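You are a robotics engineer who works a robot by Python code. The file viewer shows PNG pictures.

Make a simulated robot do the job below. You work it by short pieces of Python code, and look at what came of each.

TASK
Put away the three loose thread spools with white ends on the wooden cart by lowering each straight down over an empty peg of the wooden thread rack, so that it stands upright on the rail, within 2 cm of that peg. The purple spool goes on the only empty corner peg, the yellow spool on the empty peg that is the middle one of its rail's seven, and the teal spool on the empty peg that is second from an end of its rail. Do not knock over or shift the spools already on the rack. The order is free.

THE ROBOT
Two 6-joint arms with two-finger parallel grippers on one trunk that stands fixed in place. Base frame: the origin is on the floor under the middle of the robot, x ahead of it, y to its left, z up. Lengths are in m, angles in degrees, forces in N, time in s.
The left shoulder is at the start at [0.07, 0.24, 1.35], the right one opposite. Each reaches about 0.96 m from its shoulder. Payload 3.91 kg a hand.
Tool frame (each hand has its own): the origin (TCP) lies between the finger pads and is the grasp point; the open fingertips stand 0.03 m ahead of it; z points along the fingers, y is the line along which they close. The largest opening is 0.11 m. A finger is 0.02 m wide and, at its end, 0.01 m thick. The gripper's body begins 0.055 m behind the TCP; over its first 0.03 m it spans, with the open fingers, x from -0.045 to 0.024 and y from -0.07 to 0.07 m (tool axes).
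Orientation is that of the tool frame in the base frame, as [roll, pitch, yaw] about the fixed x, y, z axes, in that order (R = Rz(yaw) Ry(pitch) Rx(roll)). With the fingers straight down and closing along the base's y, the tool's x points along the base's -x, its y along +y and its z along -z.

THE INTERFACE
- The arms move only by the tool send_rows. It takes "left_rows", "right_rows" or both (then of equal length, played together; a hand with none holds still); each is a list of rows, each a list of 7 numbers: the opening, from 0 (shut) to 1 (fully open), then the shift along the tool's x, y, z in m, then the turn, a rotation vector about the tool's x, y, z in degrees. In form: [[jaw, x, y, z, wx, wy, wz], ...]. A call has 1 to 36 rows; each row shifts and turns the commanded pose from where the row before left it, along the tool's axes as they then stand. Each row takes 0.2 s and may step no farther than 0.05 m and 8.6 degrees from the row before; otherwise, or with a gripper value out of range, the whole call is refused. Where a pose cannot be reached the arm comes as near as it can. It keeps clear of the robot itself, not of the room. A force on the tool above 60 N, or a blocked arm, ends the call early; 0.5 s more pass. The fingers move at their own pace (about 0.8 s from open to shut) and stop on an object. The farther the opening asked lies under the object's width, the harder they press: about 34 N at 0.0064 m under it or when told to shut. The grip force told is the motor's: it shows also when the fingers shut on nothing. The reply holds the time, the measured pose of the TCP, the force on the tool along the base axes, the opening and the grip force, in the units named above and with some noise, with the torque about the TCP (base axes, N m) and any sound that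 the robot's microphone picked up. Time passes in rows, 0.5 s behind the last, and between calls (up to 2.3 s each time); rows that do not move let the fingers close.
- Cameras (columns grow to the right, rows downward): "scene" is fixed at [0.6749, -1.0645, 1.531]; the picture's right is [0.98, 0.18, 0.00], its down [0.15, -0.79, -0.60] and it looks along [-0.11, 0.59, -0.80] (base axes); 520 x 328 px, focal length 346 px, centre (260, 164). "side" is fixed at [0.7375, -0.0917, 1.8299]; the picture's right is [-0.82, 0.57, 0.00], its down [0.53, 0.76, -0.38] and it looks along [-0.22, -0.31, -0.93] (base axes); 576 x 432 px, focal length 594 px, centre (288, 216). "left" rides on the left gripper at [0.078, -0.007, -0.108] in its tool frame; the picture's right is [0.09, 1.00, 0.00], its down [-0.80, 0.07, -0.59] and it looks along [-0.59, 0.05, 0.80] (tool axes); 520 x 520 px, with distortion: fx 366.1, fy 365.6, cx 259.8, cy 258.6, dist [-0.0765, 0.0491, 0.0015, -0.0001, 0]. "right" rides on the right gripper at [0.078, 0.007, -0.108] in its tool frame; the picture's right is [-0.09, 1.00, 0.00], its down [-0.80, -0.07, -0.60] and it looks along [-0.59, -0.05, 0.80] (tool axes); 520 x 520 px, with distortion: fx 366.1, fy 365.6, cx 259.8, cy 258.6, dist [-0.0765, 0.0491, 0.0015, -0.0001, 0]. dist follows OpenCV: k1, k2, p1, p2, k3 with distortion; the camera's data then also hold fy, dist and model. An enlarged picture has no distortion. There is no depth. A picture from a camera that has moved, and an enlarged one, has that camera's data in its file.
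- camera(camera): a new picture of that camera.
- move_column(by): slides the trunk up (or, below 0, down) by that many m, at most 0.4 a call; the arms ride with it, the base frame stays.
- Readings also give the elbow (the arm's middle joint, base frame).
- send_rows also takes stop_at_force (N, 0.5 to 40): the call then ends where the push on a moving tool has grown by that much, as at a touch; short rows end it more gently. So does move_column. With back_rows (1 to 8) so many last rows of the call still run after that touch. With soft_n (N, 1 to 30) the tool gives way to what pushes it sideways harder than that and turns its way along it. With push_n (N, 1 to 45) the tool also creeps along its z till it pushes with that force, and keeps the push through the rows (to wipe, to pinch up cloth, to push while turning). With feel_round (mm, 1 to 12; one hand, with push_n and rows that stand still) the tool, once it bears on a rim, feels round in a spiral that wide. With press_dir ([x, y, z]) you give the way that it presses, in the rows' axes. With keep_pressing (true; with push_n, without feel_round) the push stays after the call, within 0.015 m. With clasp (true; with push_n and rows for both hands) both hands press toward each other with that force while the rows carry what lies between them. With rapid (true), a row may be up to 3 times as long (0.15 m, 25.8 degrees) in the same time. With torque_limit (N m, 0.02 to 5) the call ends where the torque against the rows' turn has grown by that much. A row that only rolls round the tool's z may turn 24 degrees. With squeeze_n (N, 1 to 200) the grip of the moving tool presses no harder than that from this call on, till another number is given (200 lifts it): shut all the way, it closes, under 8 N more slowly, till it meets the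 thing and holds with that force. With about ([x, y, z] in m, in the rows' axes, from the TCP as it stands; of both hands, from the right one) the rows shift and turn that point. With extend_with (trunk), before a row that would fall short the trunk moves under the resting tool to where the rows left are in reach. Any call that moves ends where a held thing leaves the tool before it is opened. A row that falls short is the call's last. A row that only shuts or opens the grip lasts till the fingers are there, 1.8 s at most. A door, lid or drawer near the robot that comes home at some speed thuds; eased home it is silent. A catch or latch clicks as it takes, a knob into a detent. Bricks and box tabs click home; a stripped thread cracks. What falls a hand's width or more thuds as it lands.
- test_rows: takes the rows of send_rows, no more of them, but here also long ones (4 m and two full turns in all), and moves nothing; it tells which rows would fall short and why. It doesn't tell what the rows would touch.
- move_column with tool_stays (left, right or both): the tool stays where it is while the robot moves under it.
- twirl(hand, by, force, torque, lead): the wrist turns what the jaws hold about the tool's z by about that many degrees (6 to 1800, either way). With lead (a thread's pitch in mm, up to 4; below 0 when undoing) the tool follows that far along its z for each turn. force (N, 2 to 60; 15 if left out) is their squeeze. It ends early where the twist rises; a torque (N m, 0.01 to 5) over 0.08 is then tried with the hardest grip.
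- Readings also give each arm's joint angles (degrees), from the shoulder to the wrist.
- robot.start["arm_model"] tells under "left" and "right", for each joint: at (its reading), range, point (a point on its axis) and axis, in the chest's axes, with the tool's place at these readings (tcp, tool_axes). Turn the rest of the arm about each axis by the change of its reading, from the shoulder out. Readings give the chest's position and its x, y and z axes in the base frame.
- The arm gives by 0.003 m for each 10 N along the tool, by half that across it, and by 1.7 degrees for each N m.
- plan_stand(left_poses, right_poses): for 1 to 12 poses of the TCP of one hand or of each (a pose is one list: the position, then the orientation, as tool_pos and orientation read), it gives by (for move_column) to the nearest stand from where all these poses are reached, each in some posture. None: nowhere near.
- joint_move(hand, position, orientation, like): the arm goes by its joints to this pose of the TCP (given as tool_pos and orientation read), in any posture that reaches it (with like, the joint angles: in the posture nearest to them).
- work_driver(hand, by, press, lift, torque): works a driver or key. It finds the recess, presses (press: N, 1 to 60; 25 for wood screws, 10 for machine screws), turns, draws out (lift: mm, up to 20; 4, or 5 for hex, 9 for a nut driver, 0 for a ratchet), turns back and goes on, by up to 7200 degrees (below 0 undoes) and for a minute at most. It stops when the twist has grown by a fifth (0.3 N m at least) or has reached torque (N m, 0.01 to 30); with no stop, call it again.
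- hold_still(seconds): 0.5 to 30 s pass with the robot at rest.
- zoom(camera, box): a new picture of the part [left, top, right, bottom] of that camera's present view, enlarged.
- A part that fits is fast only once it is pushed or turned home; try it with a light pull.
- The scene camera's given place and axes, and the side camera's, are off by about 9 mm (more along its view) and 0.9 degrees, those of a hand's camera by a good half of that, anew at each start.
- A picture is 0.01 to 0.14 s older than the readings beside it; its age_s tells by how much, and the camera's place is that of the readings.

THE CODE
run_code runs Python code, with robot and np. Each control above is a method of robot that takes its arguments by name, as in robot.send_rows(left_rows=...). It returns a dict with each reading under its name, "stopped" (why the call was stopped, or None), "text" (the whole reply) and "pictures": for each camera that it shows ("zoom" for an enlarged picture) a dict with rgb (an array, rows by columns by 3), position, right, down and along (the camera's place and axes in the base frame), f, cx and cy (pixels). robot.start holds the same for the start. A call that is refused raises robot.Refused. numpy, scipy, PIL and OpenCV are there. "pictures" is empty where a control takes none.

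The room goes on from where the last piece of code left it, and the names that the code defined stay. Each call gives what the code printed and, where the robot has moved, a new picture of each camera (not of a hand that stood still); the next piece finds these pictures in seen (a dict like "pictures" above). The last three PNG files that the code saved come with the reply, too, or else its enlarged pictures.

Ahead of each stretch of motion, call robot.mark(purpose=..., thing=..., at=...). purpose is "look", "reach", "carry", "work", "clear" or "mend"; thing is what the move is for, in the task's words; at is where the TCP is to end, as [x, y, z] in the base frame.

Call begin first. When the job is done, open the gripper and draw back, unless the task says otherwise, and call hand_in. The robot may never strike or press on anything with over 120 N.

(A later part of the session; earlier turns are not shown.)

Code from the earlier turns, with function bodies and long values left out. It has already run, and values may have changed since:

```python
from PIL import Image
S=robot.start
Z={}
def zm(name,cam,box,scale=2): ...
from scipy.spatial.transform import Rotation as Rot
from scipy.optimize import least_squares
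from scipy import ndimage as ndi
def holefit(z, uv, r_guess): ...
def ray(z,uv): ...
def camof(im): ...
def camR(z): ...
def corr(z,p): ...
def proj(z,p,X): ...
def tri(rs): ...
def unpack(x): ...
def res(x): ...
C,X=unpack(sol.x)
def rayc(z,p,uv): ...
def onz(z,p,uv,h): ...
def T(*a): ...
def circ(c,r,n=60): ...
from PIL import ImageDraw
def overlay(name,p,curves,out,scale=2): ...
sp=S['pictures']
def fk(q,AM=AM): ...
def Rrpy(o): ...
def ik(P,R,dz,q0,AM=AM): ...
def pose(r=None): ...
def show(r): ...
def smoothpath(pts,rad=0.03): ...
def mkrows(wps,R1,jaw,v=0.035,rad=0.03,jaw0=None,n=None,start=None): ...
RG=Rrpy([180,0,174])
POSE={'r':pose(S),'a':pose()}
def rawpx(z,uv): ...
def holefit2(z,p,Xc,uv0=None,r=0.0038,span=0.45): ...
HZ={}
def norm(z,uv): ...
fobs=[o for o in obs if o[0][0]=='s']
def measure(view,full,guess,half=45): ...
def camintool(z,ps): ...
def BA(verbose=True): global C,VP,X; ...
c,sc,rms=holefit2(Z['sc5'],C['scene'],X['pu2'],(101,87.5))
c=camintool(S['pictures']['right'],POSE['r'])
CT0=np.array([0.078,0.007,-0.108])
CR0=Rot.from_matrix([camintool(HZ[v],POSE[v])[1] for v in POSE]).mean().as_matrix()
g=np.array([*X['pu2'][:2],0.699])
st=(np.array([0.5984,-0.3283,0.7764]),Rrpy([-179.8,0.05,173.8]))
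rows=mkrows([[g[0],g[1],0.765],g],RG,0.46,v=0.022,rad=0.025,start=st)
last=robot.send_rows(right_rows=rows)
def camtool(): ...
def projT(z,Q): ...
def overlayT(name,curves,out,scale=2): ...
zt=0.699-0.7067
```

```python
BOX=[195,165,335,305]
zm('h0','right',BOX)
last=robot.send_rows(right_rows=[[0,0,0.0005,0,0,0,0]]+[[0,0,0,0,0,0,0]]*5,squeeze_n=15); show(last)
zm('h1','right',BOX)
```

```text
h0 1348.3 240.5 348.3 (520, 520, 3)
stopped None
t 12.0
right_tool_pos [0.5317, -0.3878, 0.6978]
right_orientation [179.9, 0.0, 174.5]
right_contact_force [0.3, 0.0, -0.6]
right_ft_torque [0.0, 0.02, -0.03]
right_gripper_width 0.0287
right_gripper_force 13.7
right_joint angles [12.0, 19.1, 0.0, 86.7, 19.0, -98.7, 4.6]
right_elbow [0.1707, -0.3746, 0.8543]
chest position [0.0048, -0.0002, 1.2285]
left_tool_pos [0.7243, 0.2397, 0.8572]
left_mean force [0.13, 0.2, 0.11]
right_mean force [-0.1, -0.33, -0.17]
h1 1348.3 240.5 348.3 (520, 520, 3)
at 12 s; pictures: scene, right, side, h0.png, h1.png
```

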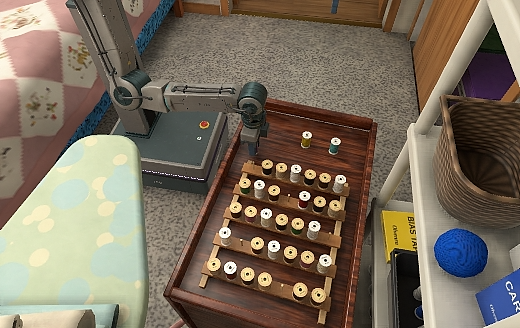

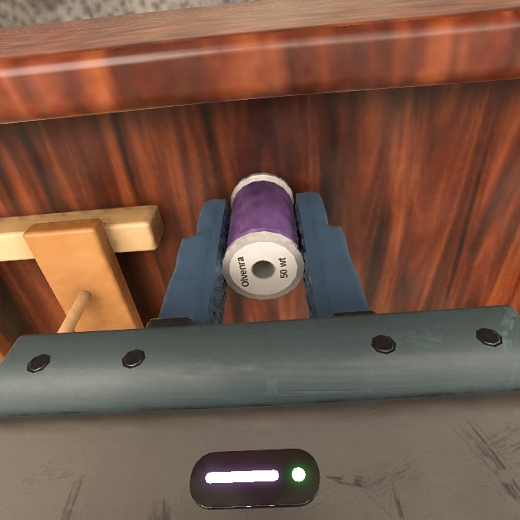

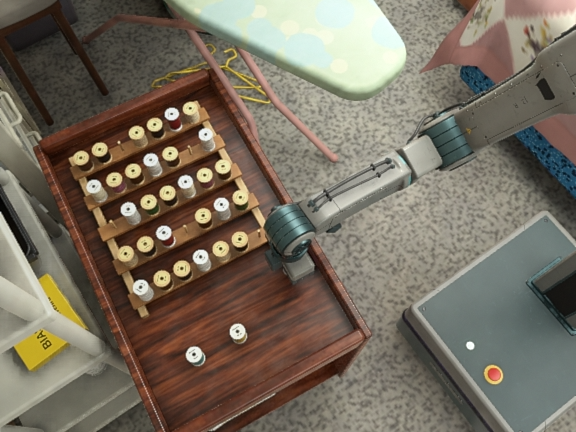

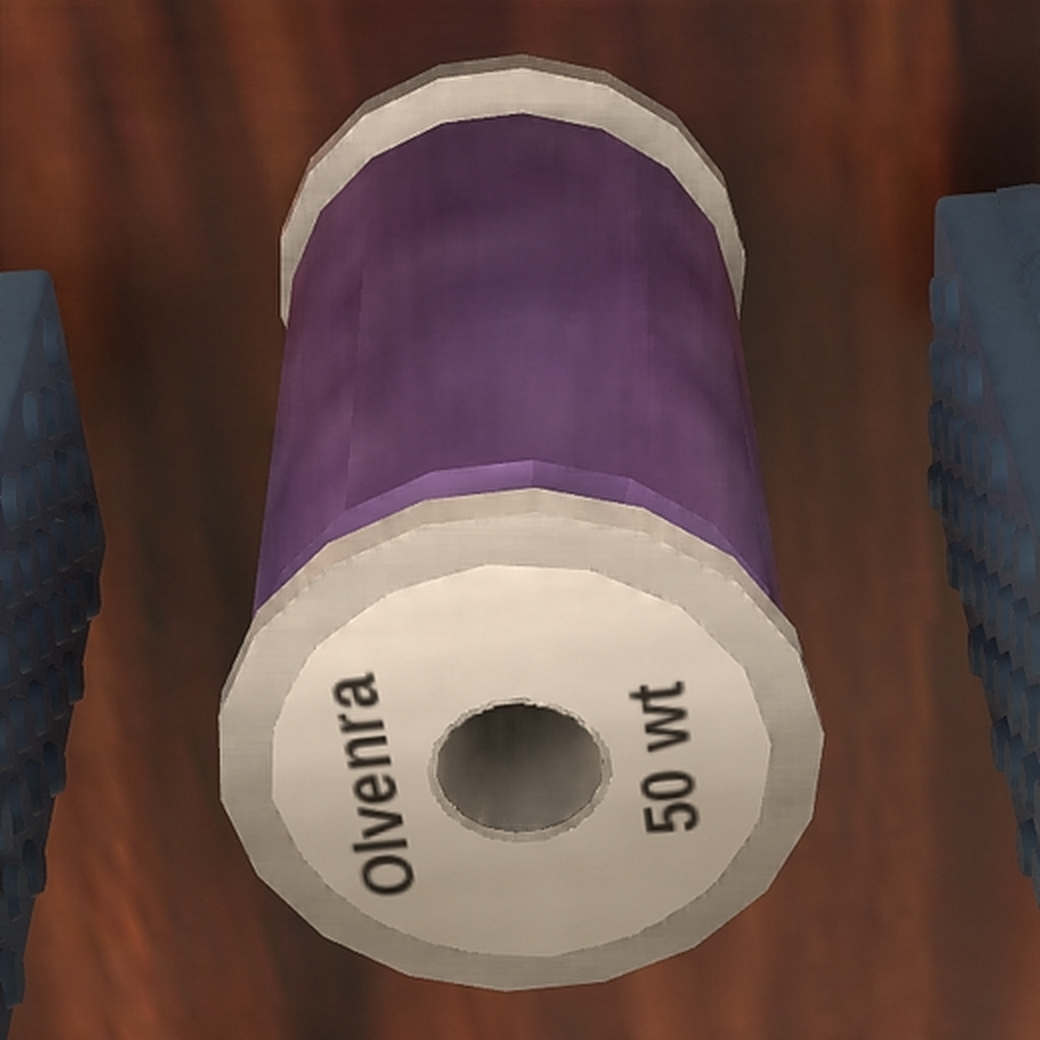

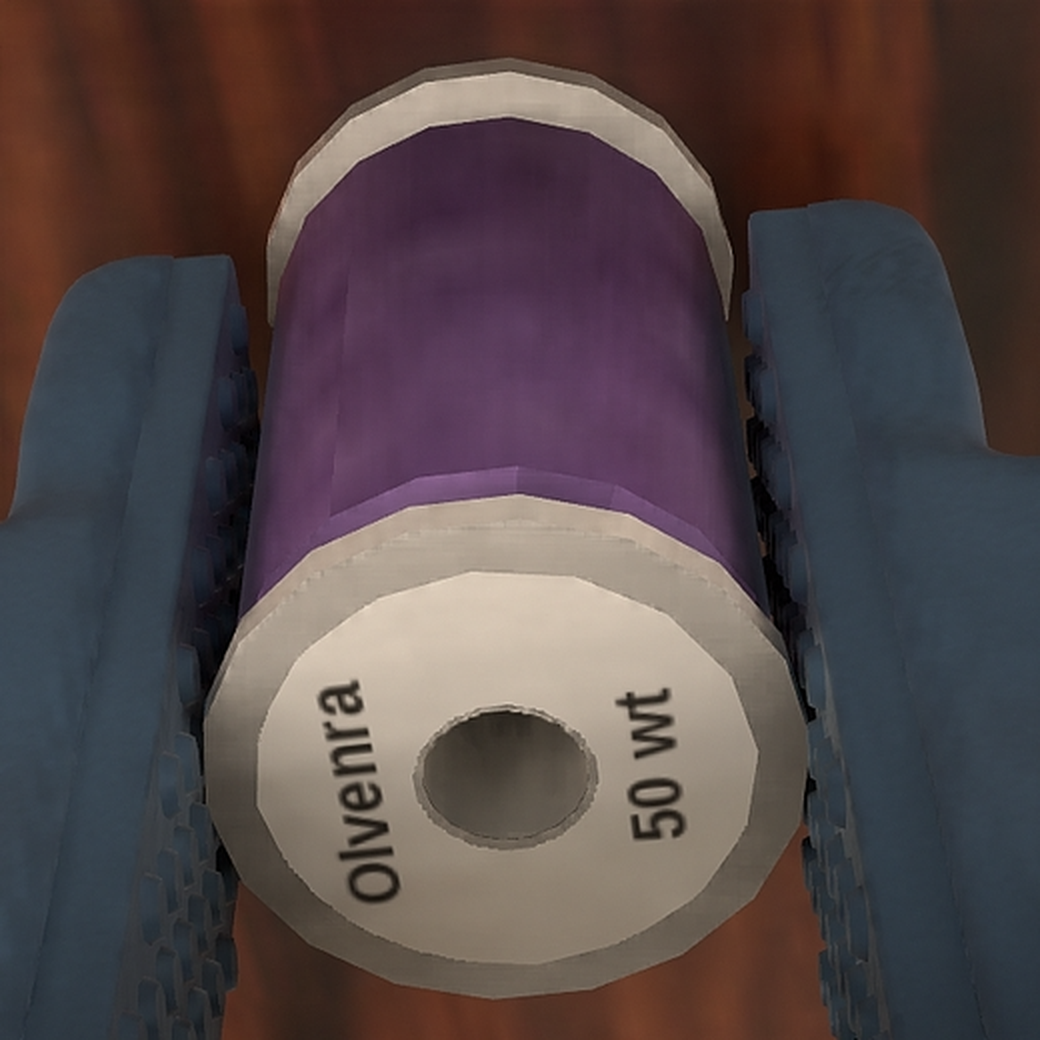

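```python
st=(np.array([0.5311,-0.3882,0.6988]),Rrpy([180,0,174.4]))
p=X['P11']
rows=mkrows([[0.5311,-0.3882,0.785],[p[0],p[1],0.785],[p[0],p[1],0.770]],RG,0,v=0.025,rad=0.03,start=st)
print(robot.test_rows(right_rows=rows)['text'])
robot.mark(purpose='carry',thing='purple spool',at=[float(p[0]),float(p[1]),0.727])
last=robot.send_rows(right_rows=rows+[[0]*7]); show(last)
POSE['c']=pose()
zm('c0','right',[0,0,520,520]); zm('h2','right',BOX); zm('sc6','scene',[220,135,300,185])
```

```text
every row is in reach
stopped None
t 15.1
right_tool_pos [0.5487, -0.4731, 0.7687]
right_orientation [179.7, 0.1, 173.9]
right_contact_force [-0.3, 0.0, 0.7]
right_ft_torque [0.01, 0.03, -0.02]
right_gripper_width 0.0287
right_gripper_force 13.6
right_joint angles [16.8, 30.6, 0.0, 85.6, 30.1, -102.7, 3.9]
right_elbow [0.1907, -0.4491, 0.8974]
chest position [0.0033, -0.0005, 1.2284]
left_tool_pos [0.7243, 0.2394, 0.8573]
c0 355.7 259.7 259.4 (520, 520, 3)
h2 1348.3 240.5 348.3 (520, 520, 3)
sc6 2250.9 260.0 190.0 (328, 520, 3)
at 15 s; pictures: scene, right, side, c0.png, h2.png, sc6.png
```

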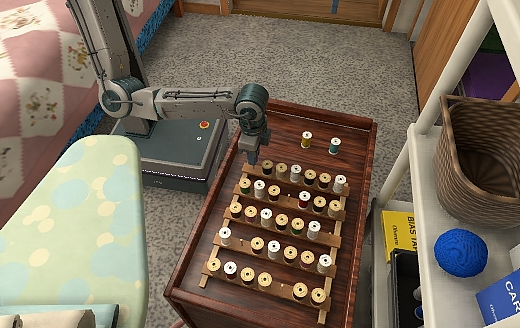

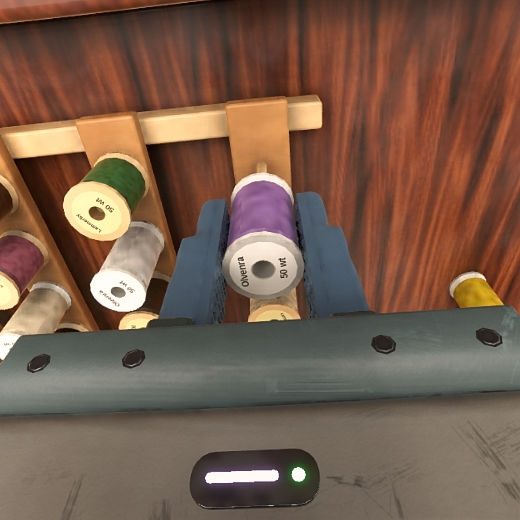

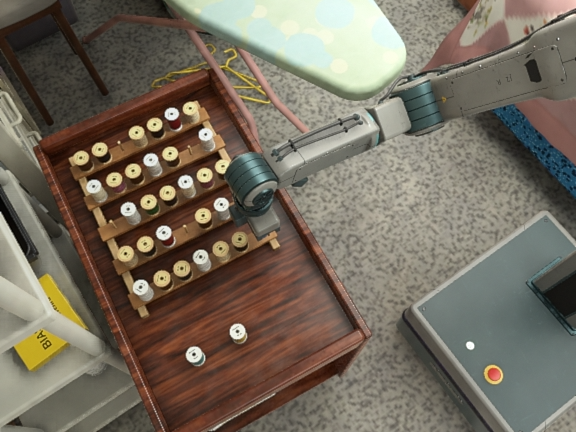

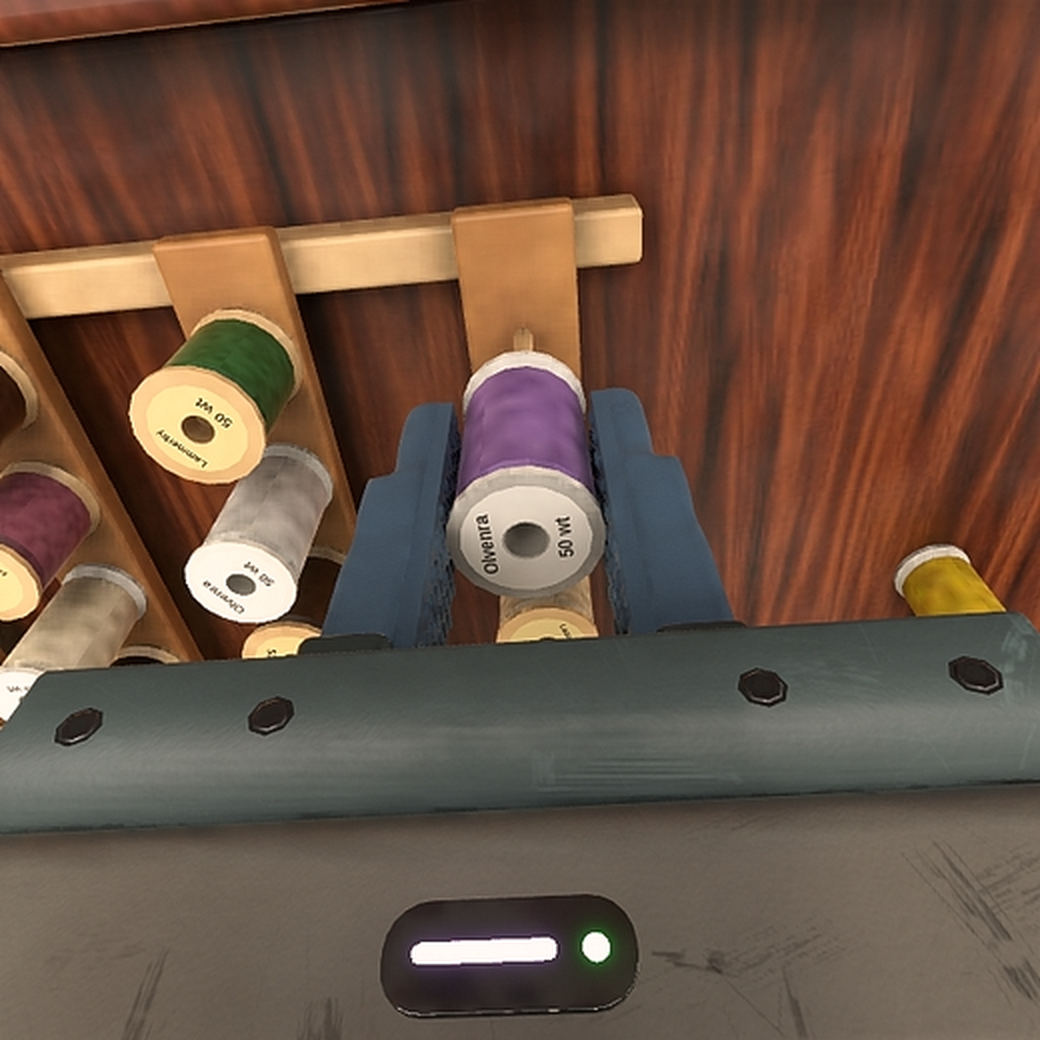

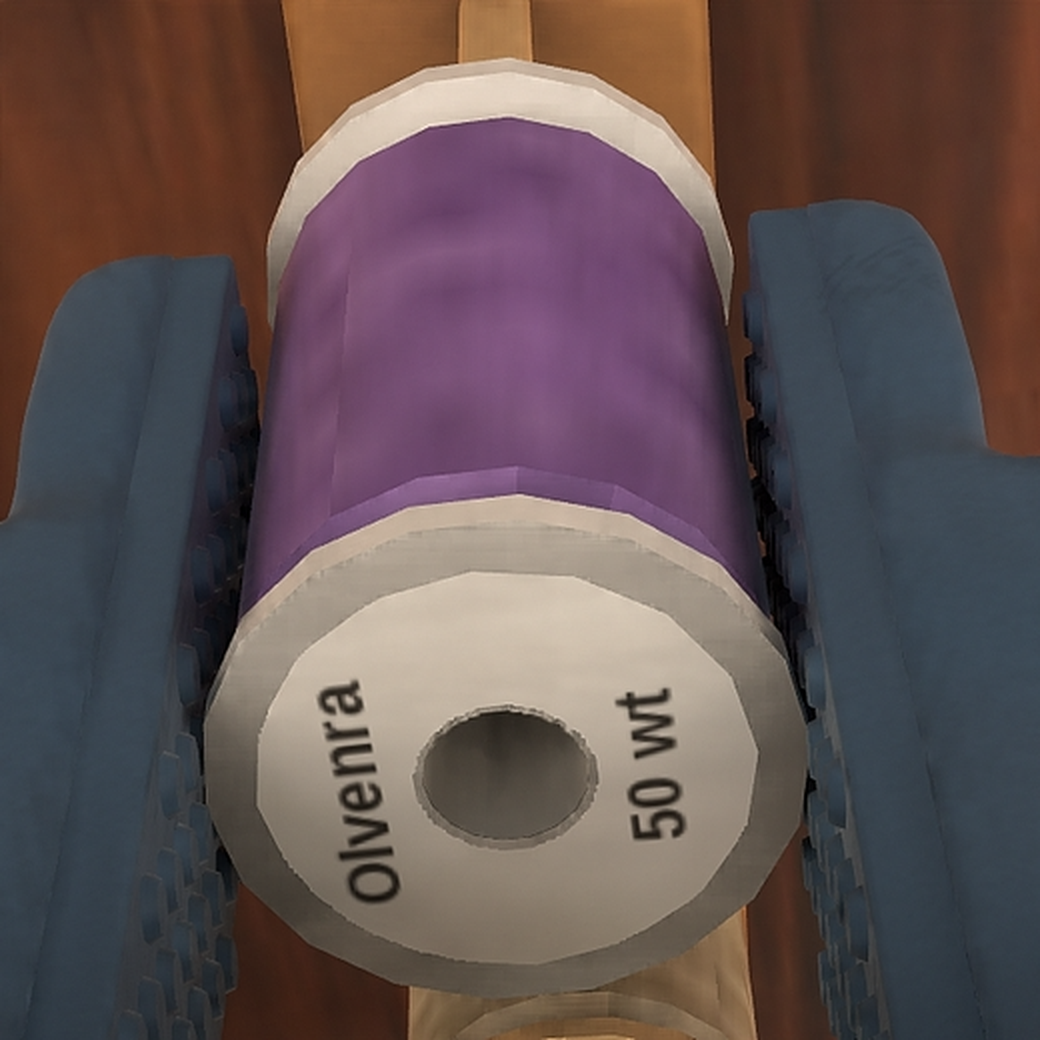

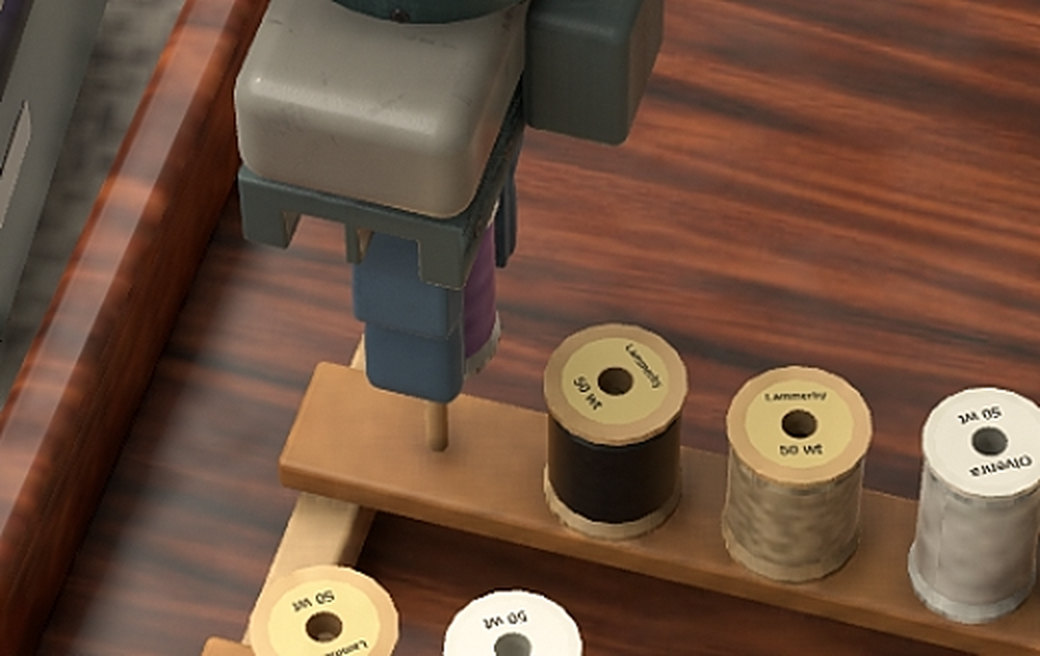

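```python
measure('c','c0',dict(R21=(197,428),R22=(241,585)))
BA()
def edgepts(z,curve,center,span=8,pol=None):
    img=z['rgb'].astype(float); out=[]
    for i,q in enumerate(curve):
        n=q-center; n/=np.linalg.norm(n); ts=np.arange(-span,span,0.1); xy=q+ts[:,None]*n
        v=ndi.map_coordinates(img[...,2],[xy[:,1]-.5,xy[:,0]-.5],order=1)
        d=-ndi.gaussian_filter1d(v,7,order=1,mode='nearest')
        pk=[k for k in range(1,len(d)-1) if d[k]>=d[k-1] and d[k]>d[k+1] and d[k]>0.45*d.max()]
        out.append(xy[pk[-1] if pk else np.argmax(d)])
    return np.array(out)
def arc(c,r,a0,a1,n=40):
    a=np.radians(np.linspace(a0,a1,n)); return np.array(c)+np.stack([r*np.cos(a),r*np.sin(a),0*a],1)
def fitcirc(P,r=None):
    f=(lambda x:np.linalg.norm(P[:,:2]-x[:2],axis=1)-(r or x[2]))
    s=least_squares(f,[*P[:,:2].mean(0),.0145] ,loss='soft_l1',f_scale=0.0002); return s.x
# flange radius from a white spool on the rack, seen from here
z=zm('w1','right',[80,250,160,330]); pc=C['right']+VP['c']
e=edgepts(z,proj(z,pc,arc(X['R22'],.0145,-130,50)),proj(z,pc,X['R22']),12)
Pw=np.array([onz(z,pc,q,X['R22'][2]) for q in e]); RF=np.median(np.linalg.norm(Pw-X['R22'],axis=1)); print('flange r',RF)
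def onzT(z,uv,h):
    c,R=camtool(); d=R@np.r_[norm(z,uv),1]; return c+d*(h-c[2])/d[2]
def held(name,zt0=-0.008):
    z=Z[name]
    et=edgepts(z,projT(z,arc([0,0,zt0],.0145,95,265)),projT(z,[0,0,zt0]),14)
    eb=edgepts(z,projT(z,arc([0,0,zt0+.048],.0145,-80,80)),projT(z,[0,0,zt0+.048]),14)
    for zt in (zt0-.001,zt0,zt0+.001):
        o=[]
        for ee,hh in ((et,zt),(eb,zt+.048)):
            Pp=np.array([onzT(z,q,hh) for q in ee])
            s=least_squares(lambda x:np.linalg.norm(Pp[:,:2]-x[:2],axis=1)-x[2],[0,0,.0145],loss='soft_l1',f_scale=0.0002)
            o.append(s.x*1000)
        print('zt',zt,'top x,y,r',o[0].round(2),'bottom',o[1].round(2))
held('h2')
def toolpose(v):
    c,R=corr(HZ[v],C['right']+VP[v]); ct,Rt=camtool(); Rw=R@Rt.T; return c-Rw@ct,Rw
P,R=toolpose('c'); print('tcp',P,Rot.from_matrix(R).as_euler('xyz',degrees=True),'peg tip in tool mm',R.T@(X['P11']-P)*1000)
pp=X['P11']; zb=P[2]-0.040
zm('sc7','scene',[235,145,285,177]); overlay('sc7',C['scene'],[circ([*pp[:2],zb],RF),circ([*pp[:2],zb+.048],RF),circ([*pp[:2],pp[2]-.032],.0025),circ(X['R12'],.0155)],'sc7.png')
zm('c1','right',[220,130,305,215]); overlay('c1',pc,[circ([*pp[:2],zb],RF),circ([*pp[:2],pp[2]-.032],.0025),circ(pp,.0025)],'c1.png')
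```

```text
R21 [1.1 1.5] 1.038 0.006 True
R22 [ 0.1 -0.4] 1.033 0.009 True
rms 0.3549803522313987 finger [0.0187 0.0299]
scene [0.0027 0.0013 0.0018] [-0.552   0.0043  0.3853] [0.0015 0.0013 0.0019] [0.0603 0.0777 0.0864]
side [-0.0053  0.0002  0.0011] [-0.0178  0.0349 -0.0638] [0.0017 0.0015 0.0021] [0.0675 0.0823 0.091 ]
right [-0.0012 -0.0009 -0.002 ] [-0.2456 -0.1451  0.1733] [0.0003 0.0006 0.0008] [0.0911 0.095  0.0798]
r [-0.0006 -0.0003  0.0008] [ 0.0727 -0.0181  0.0847]
a [ 0.0006  0.0001 -0.0006] [-0.065  0.014 -0.015]
b [ 0.0002 -0.     -0.0001] [-0.0162  0.0257  0.0638]
c [-0.0003  0.0001 -0.0002] [-0.0098 -0.0433 -0.012 ]
pur [ 0.6024 -0.3308  0.7066] [0.0005 0.0004 0.0012]
yel [ 0.6925 -0.3311  0.7064] [0.0006 0.0004 0.0012]
tea [ 0.7825 -0.3414  0.7065] [0.0008 0.0005 0.0012]
P11 [ 0.5484 -0.4734  0.7185] [0.0004 0.0004 0.0012]
P24 [ 0.665  -0.5666  0.7187] [0.0006 0.0005 0.0012]
P42 [ 0.5643 -0.7169  0.7187] [0.0007 0.0008 0.0012]
R14 [ 0.6737 -0.4871  0.7345] [0.0006 0.0005 0.0012]
pitch 0.04205697475276427
w1 2306.0 1152.1 59.2 (520, 520, 3)
flange r 0.014358593765339064
zt -0.009000000000000001 top x,y,r [ 0.65 -0.05 14.25] bottom [ 1.81 -0.03 14.21]
zt -0.008 top x,y,r [-0.14 -0.11 14.39] bottom [ 1.28 -0.07 14.3 ]
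zt -0.007 top x,y,r [-0.94 -0.17 14.53] bottom [ 0.76 -0.11 14.4 ]
tcp [ 0.5493 -0.4736  0.7682] [179.8472   0.0586 173.795 ] peg tip in tool mm [ 0.9103 -0.0342 49.7689]
sc7 3549.5 260.0 194.8 (328, 520, 3)
c1 2199.0 243.6 782.6 (520, 520, 3)
at 15 s; pictures: w1.png, sc7.png, c1.png
```

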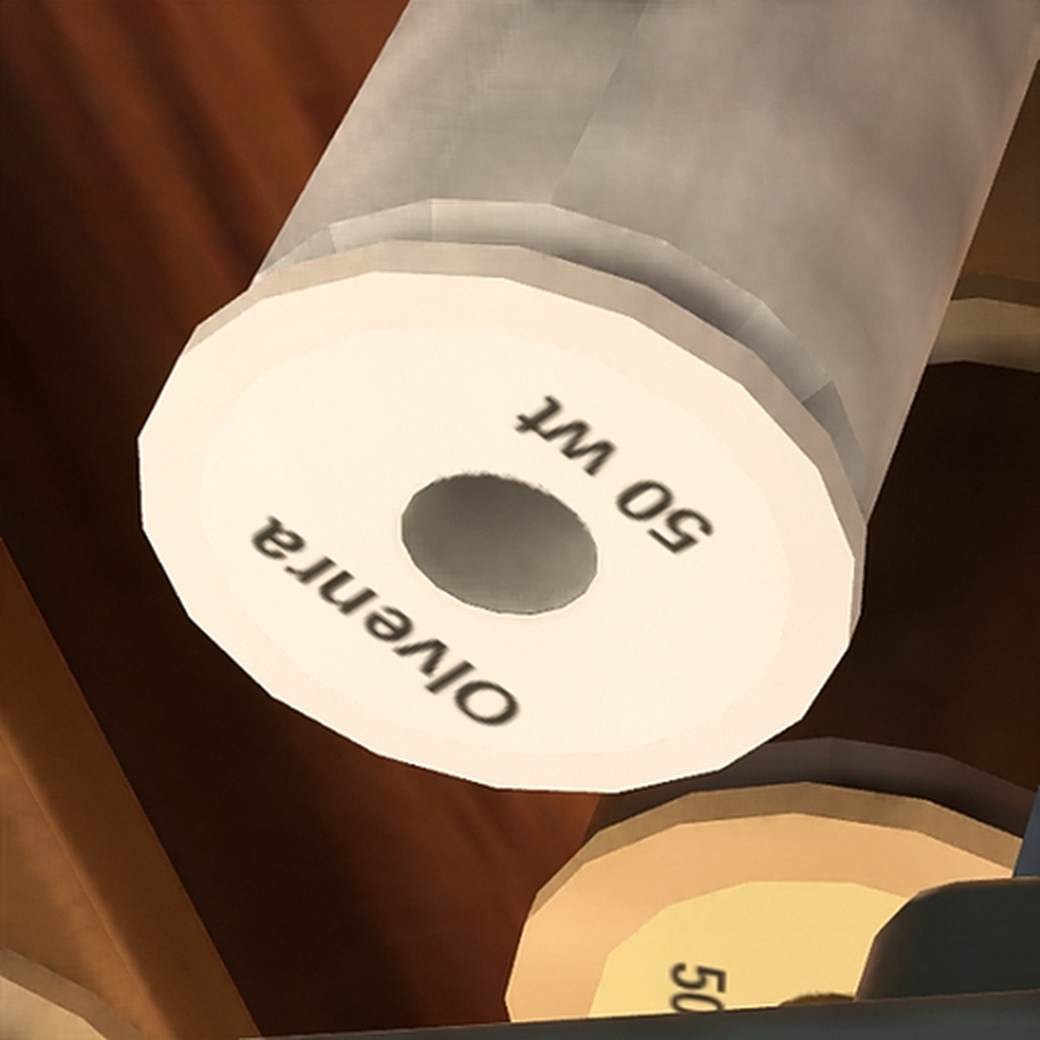

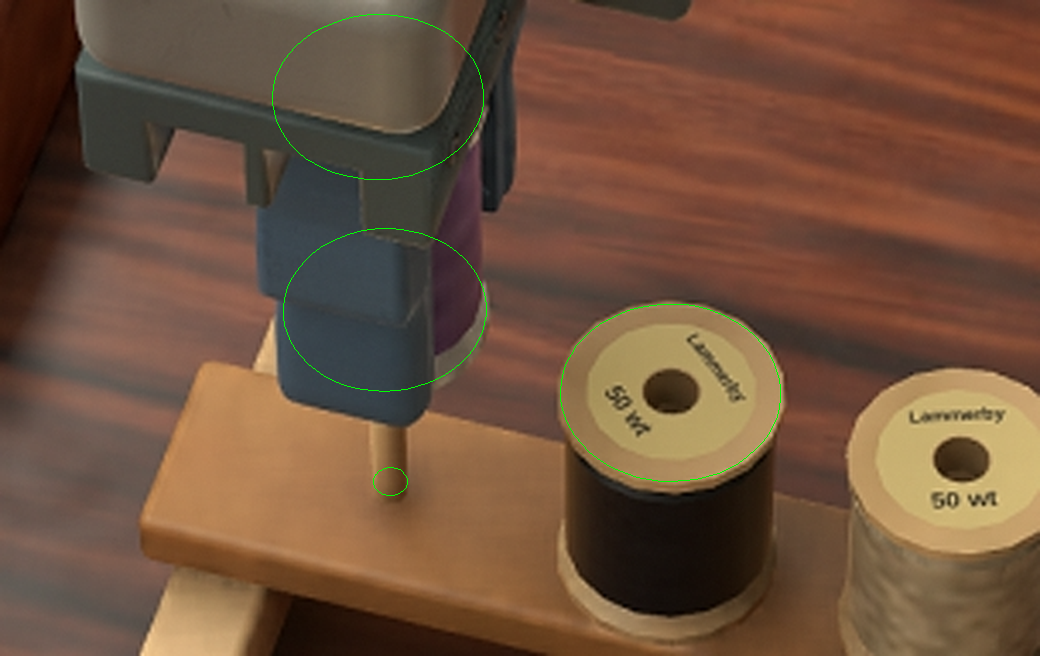

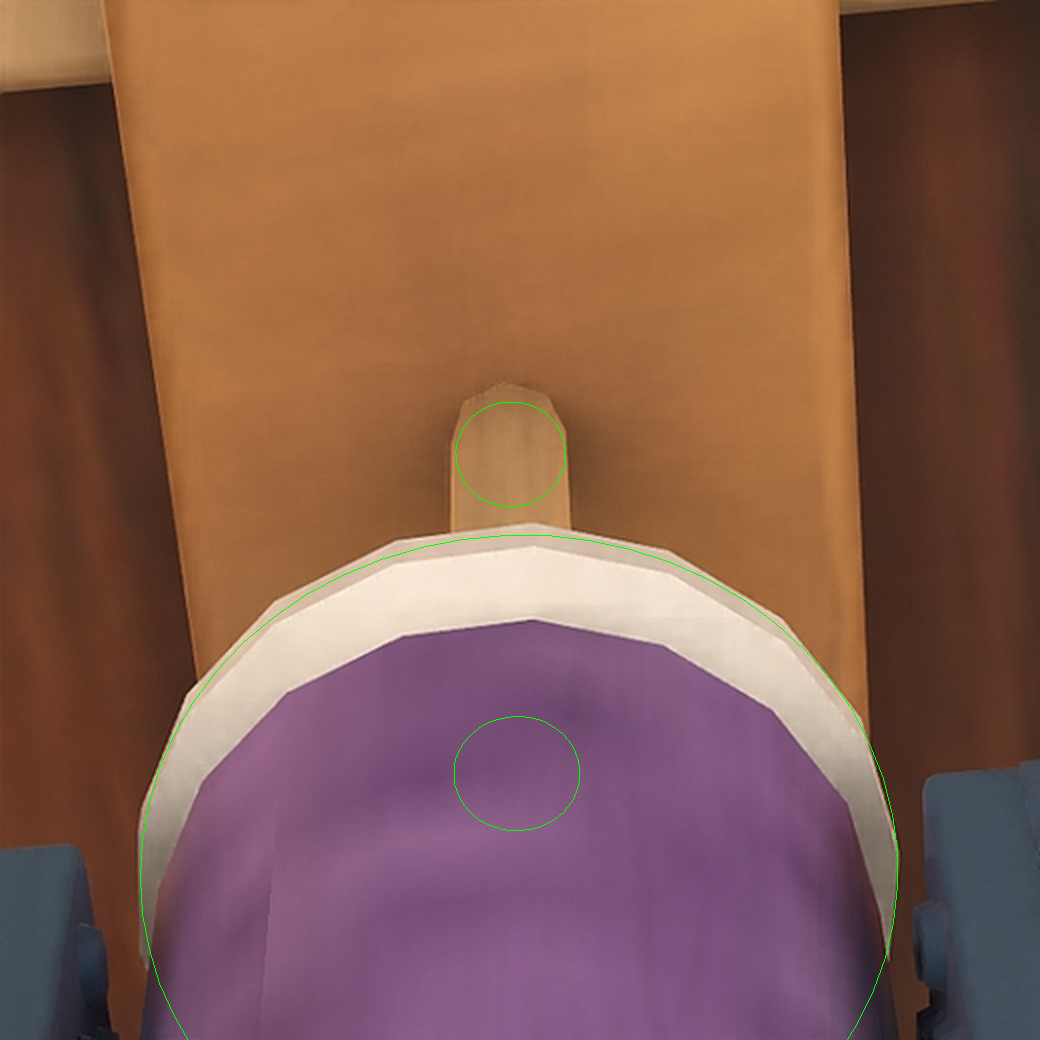

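```python
HS=0.050
def lower(R,dxy_tool,depth):
    dn=R.T@np.array([0,0,-1.])
    steps=[0.002,0.003]; rem=depth-0.005-0.006
    n=int(np.ceil(rem/0.0048)); steps+= [rem/n]*n+[0.002,0.0015,0.001,0.00075,0.00075]
    rows=[]
    for i,s in enumerate(steps):
        d=dn*s
        if i==0: d=d+np.r_[dxy_tool,0]
        rows.append([0,*map(float,d),0,0,0])
    return rows
last=robot.send_rows(right_rows=lower(R,[0.0006,0],0.0425),stop_at_force=3); show(last)
POSE['d']=pose()
zm('d0','right',[0,0,520,520]); zm('h3','right',BOX); zm('sc7','scene',[235,145,285,177])
held('h3')
```

```text
stopped None
t 18.0
right_tool_pos [0.5473, -0.4723, 0.7285]
right_orientation [179.7, 0.1, 173.9]
right_contact_force [0.0, -0.9, -0.1]
right_ft_torque [0.02, 0.03, -0.01]
right_gripper_width 0.0287
right_gripper_force 14.1
right_joint angles [15.8, 28.6, 0.0, 81.2, 27.9, -97.7, 1.9]
right_elbow [0.1852, -0.4344, 0.8891]
chest position [0.0033, -0.0004, 1.2284]
left_tool_pos [0.7243, 0.2395, 0.8573]
d0 355.7 259.7 259.4 (520, 520, 3)
h3 1348.3 240.5 348.3 (520, 520, 3)
sc7 3549.5 260.0 194.8 (328, 520, 3)
zt -0.009000000000000001 top x,y,r [ 0.89 -0.07 14.3 ] bottom [ 1.67 -0.02 14.32]
zt -0.008 top x,y,r [ 0.1  -0.13 14.45] bottom [ 1.14 -0.06 14.41]
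zt -0.007 top x,y,r [-0.69 -0.19 14.59] bottom [ 0.61 -0.1  14.51]
at 18 s; pictures: scene, right, side, d0.png, h3.png, sc7.png
```

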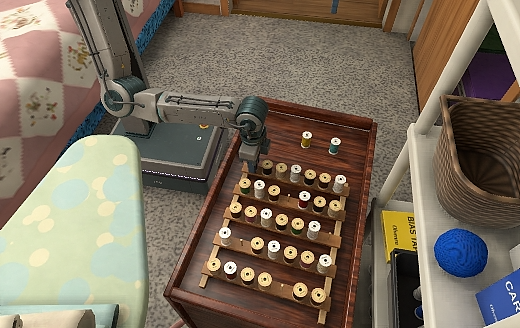

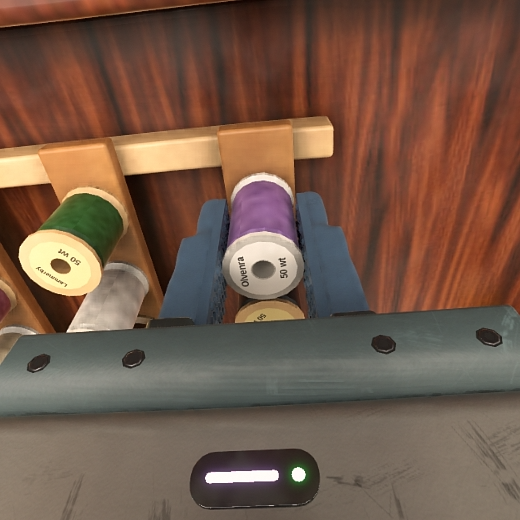

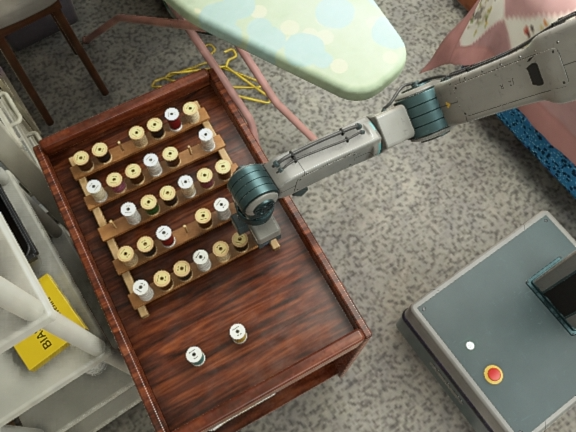

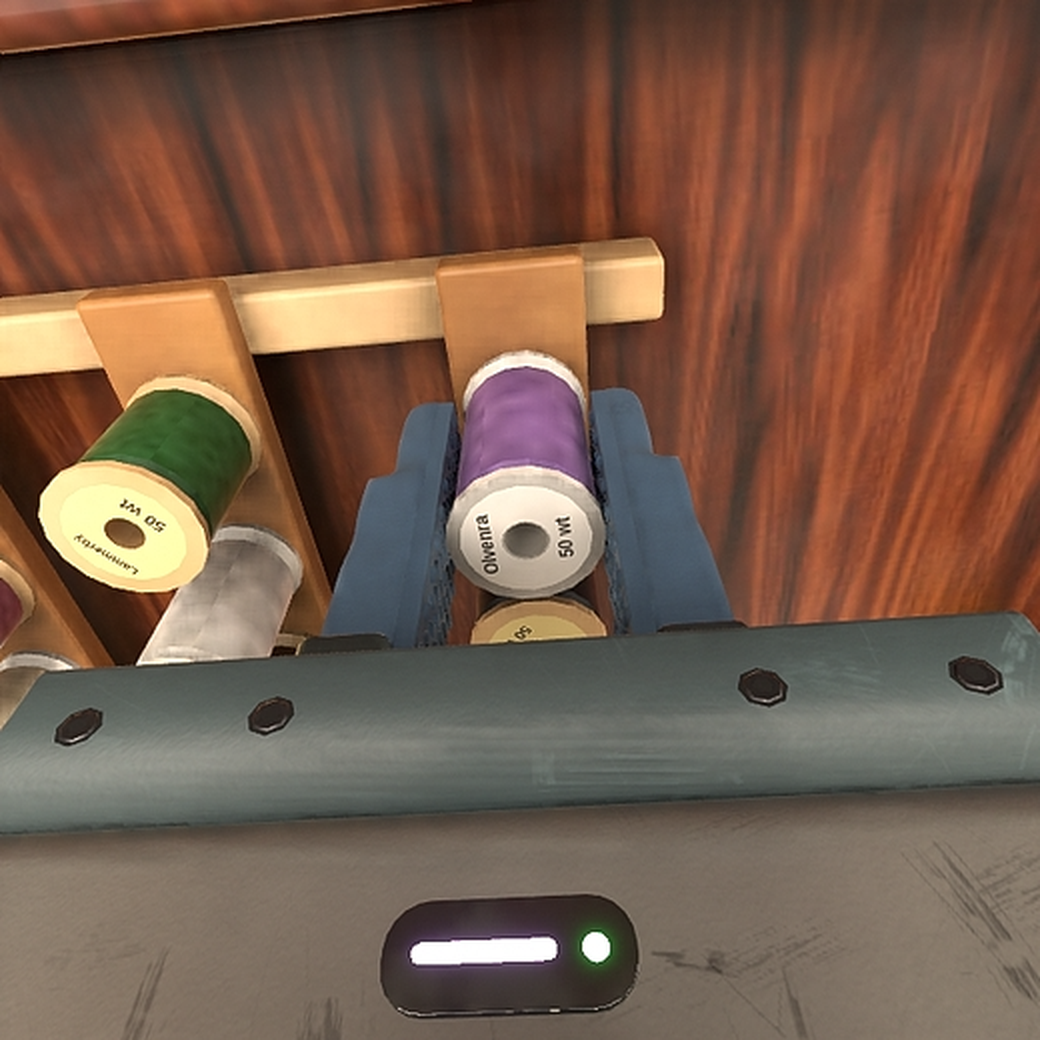

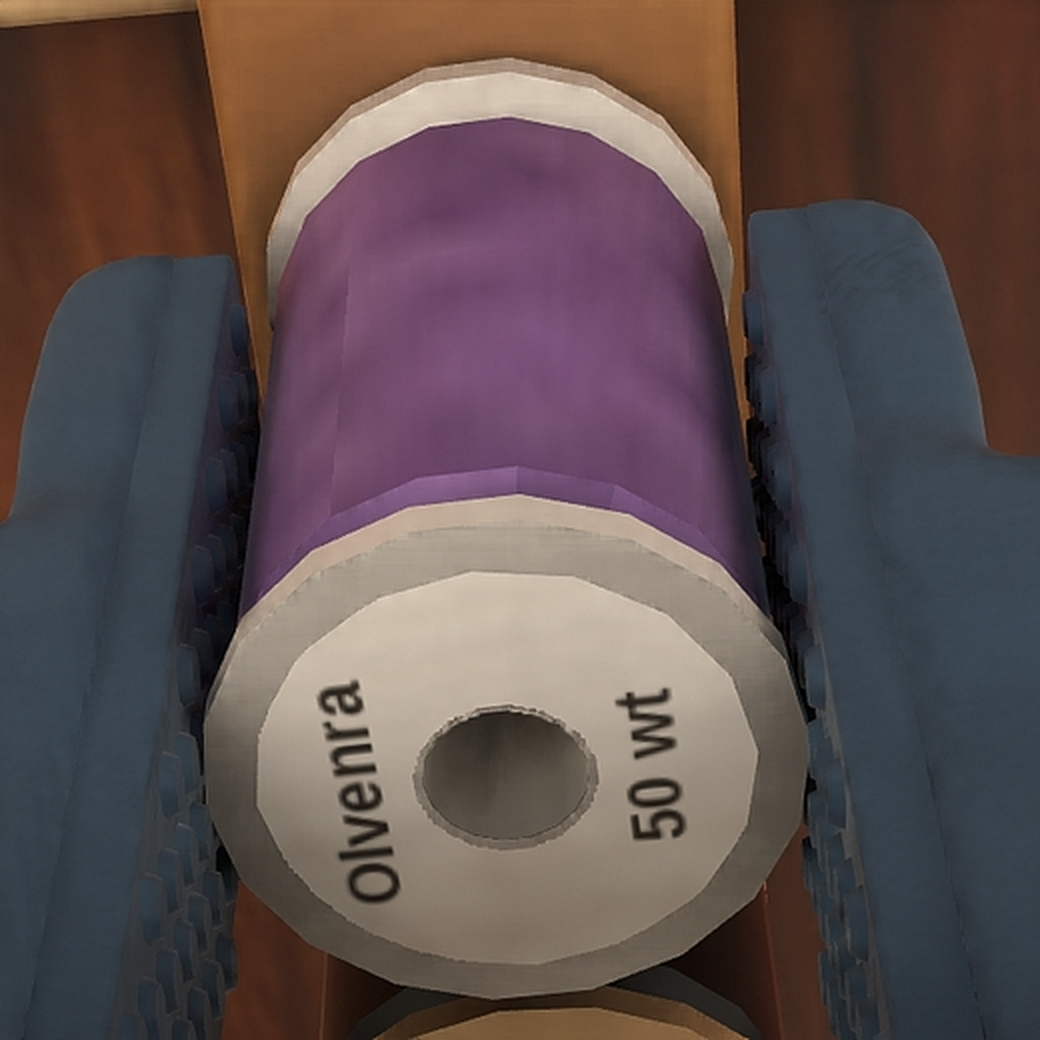

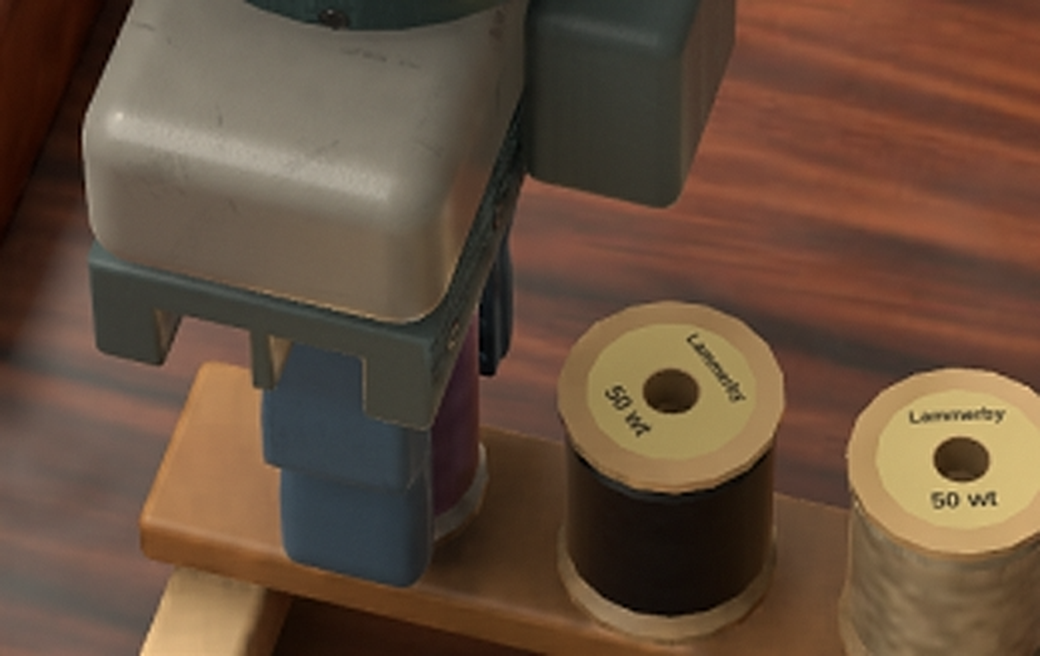

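```python
last=robot.send_rows(right_rows=[[0,0,0,0.001,0,0,0]]*4,stop_at_force=2); show(last)
POSE['d']=pose()
zm('d0','right',[0,0,520,520]); zm('h3','right',BOX); held('h3')
measure('d','d0',dict(R21=(122,538)))
BA(); P,R=toolpose('d'); print(P,Rot.from_matrix(R).as_euler('xyz',degrees=True))
```

```text
stopped stopped in row 4 (right hand): the force on the tool changed by as much as was asked; the commanded pose now lies on the row's line, as far along as the tool got
t 19.3
right_tool_pos [0.547, -0.4712, 0.7259]
right_orientation [179.7, 0.1, 173.9]
right_contact_force [-0.9, -0.3, -0.2]
right_ft_torque [0.03, -0.01, -0.02]
right_gripper_width 0.0287
right_gripper_force 13.8
right_joint angles [15.7, 28.5, 0.0, 81.0, 27.8, -97.5, 1.8]
right_elbow [0.1852, -0.4344, 0.8891]
chest position [0.0034, -0.0005, 1.2284]
left_tool_pos [0.7244, 0.2394, 0.8571]
d0 355.7 259.7 259.4 (520, 520, 3)
h3 1348.3 240.5 348.3 (520, 520, 3)
zt -0.009000000000000001 top x,y,r [ 0.93 -0.07 14.34] bottom [ 1.81 -0.03 14.2 ]
zt -0.008 top x,y,r [ 0.14 -0.13 14.48] bottom [ 1.28 -0.07 14.29]
zt -0.007 top x,y,r [-0.65 -0.19 14.62] bottom [ 0.75 -0.11 14.39]
R21 [-1.7  2.5] 1.039 0.01 True
rms 0.37669456082273334 finger [0.0187 0.0299]
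scene [0.0024 0.0017 0.0015] [-0.5417  0.0163  0.3891] [0.0015 0.0013 0.0019] [0.0601 0.0772 0.0853]
side [-0.0053  0.0006  0.0006] [-0.009   0.0417 -0.0557] [0.0017 0.0015 0.0021] [0.0674 0.082  0.0898]
right [-0.0013 -0.0008 -0.002 ] [-0.2201 -0.1434  0.1847] [0.0003 0.0006 0.0008] [0.0904 0.0945 0.0794]
r [-0.0005 -0.0005  0.0007] [ 0.0885 -0.0164  0.0878]
a [ 0.0007 -0.     -0.0005] [-0.0589  0.0274 -0.0036]
b [ 0.0003 -0.0002  0.    ] [0.0146 0.0489 0.0795]
c [-0.0002 -0.0002 -0.0001] [ 0.0226 -0.0306  0.0124]
d [-0.0004  0.0008 -0.0002] [-0.0822 -0.0492 -0.0447]
pur [ 0.6023 -0.3305  0.7061] [0.0005 0.0003 0.0012]
yel [ 0.6925 -0.3309  0.7059] [0.0006 0.0004 0.0012]
tea [ 0.7826 -0.3412  0.706 ] [0.0008 0.0005 0.0012]
P11 [ 0.5483 -0.4733  0.7179] [0.0004 0.0004 0.0012]
P24 [ 0.665  -0.5666  0.7181] [0.0006 0.0005 0.0012]
P42 [ 0.5642 -0.717   0.7181] [0.0007 0.0007 0.0012]
R14 [ 0.6737 -0.487   0.7339] [0.0006 0.0004 0.0011]
pitch 0.04209160677745685
[ 0.5477 -0.4723  0.726 ] [179.8744   0.1431 173.8278]
at 19 s; pictures: scene, side, d0.png, h3.png
```

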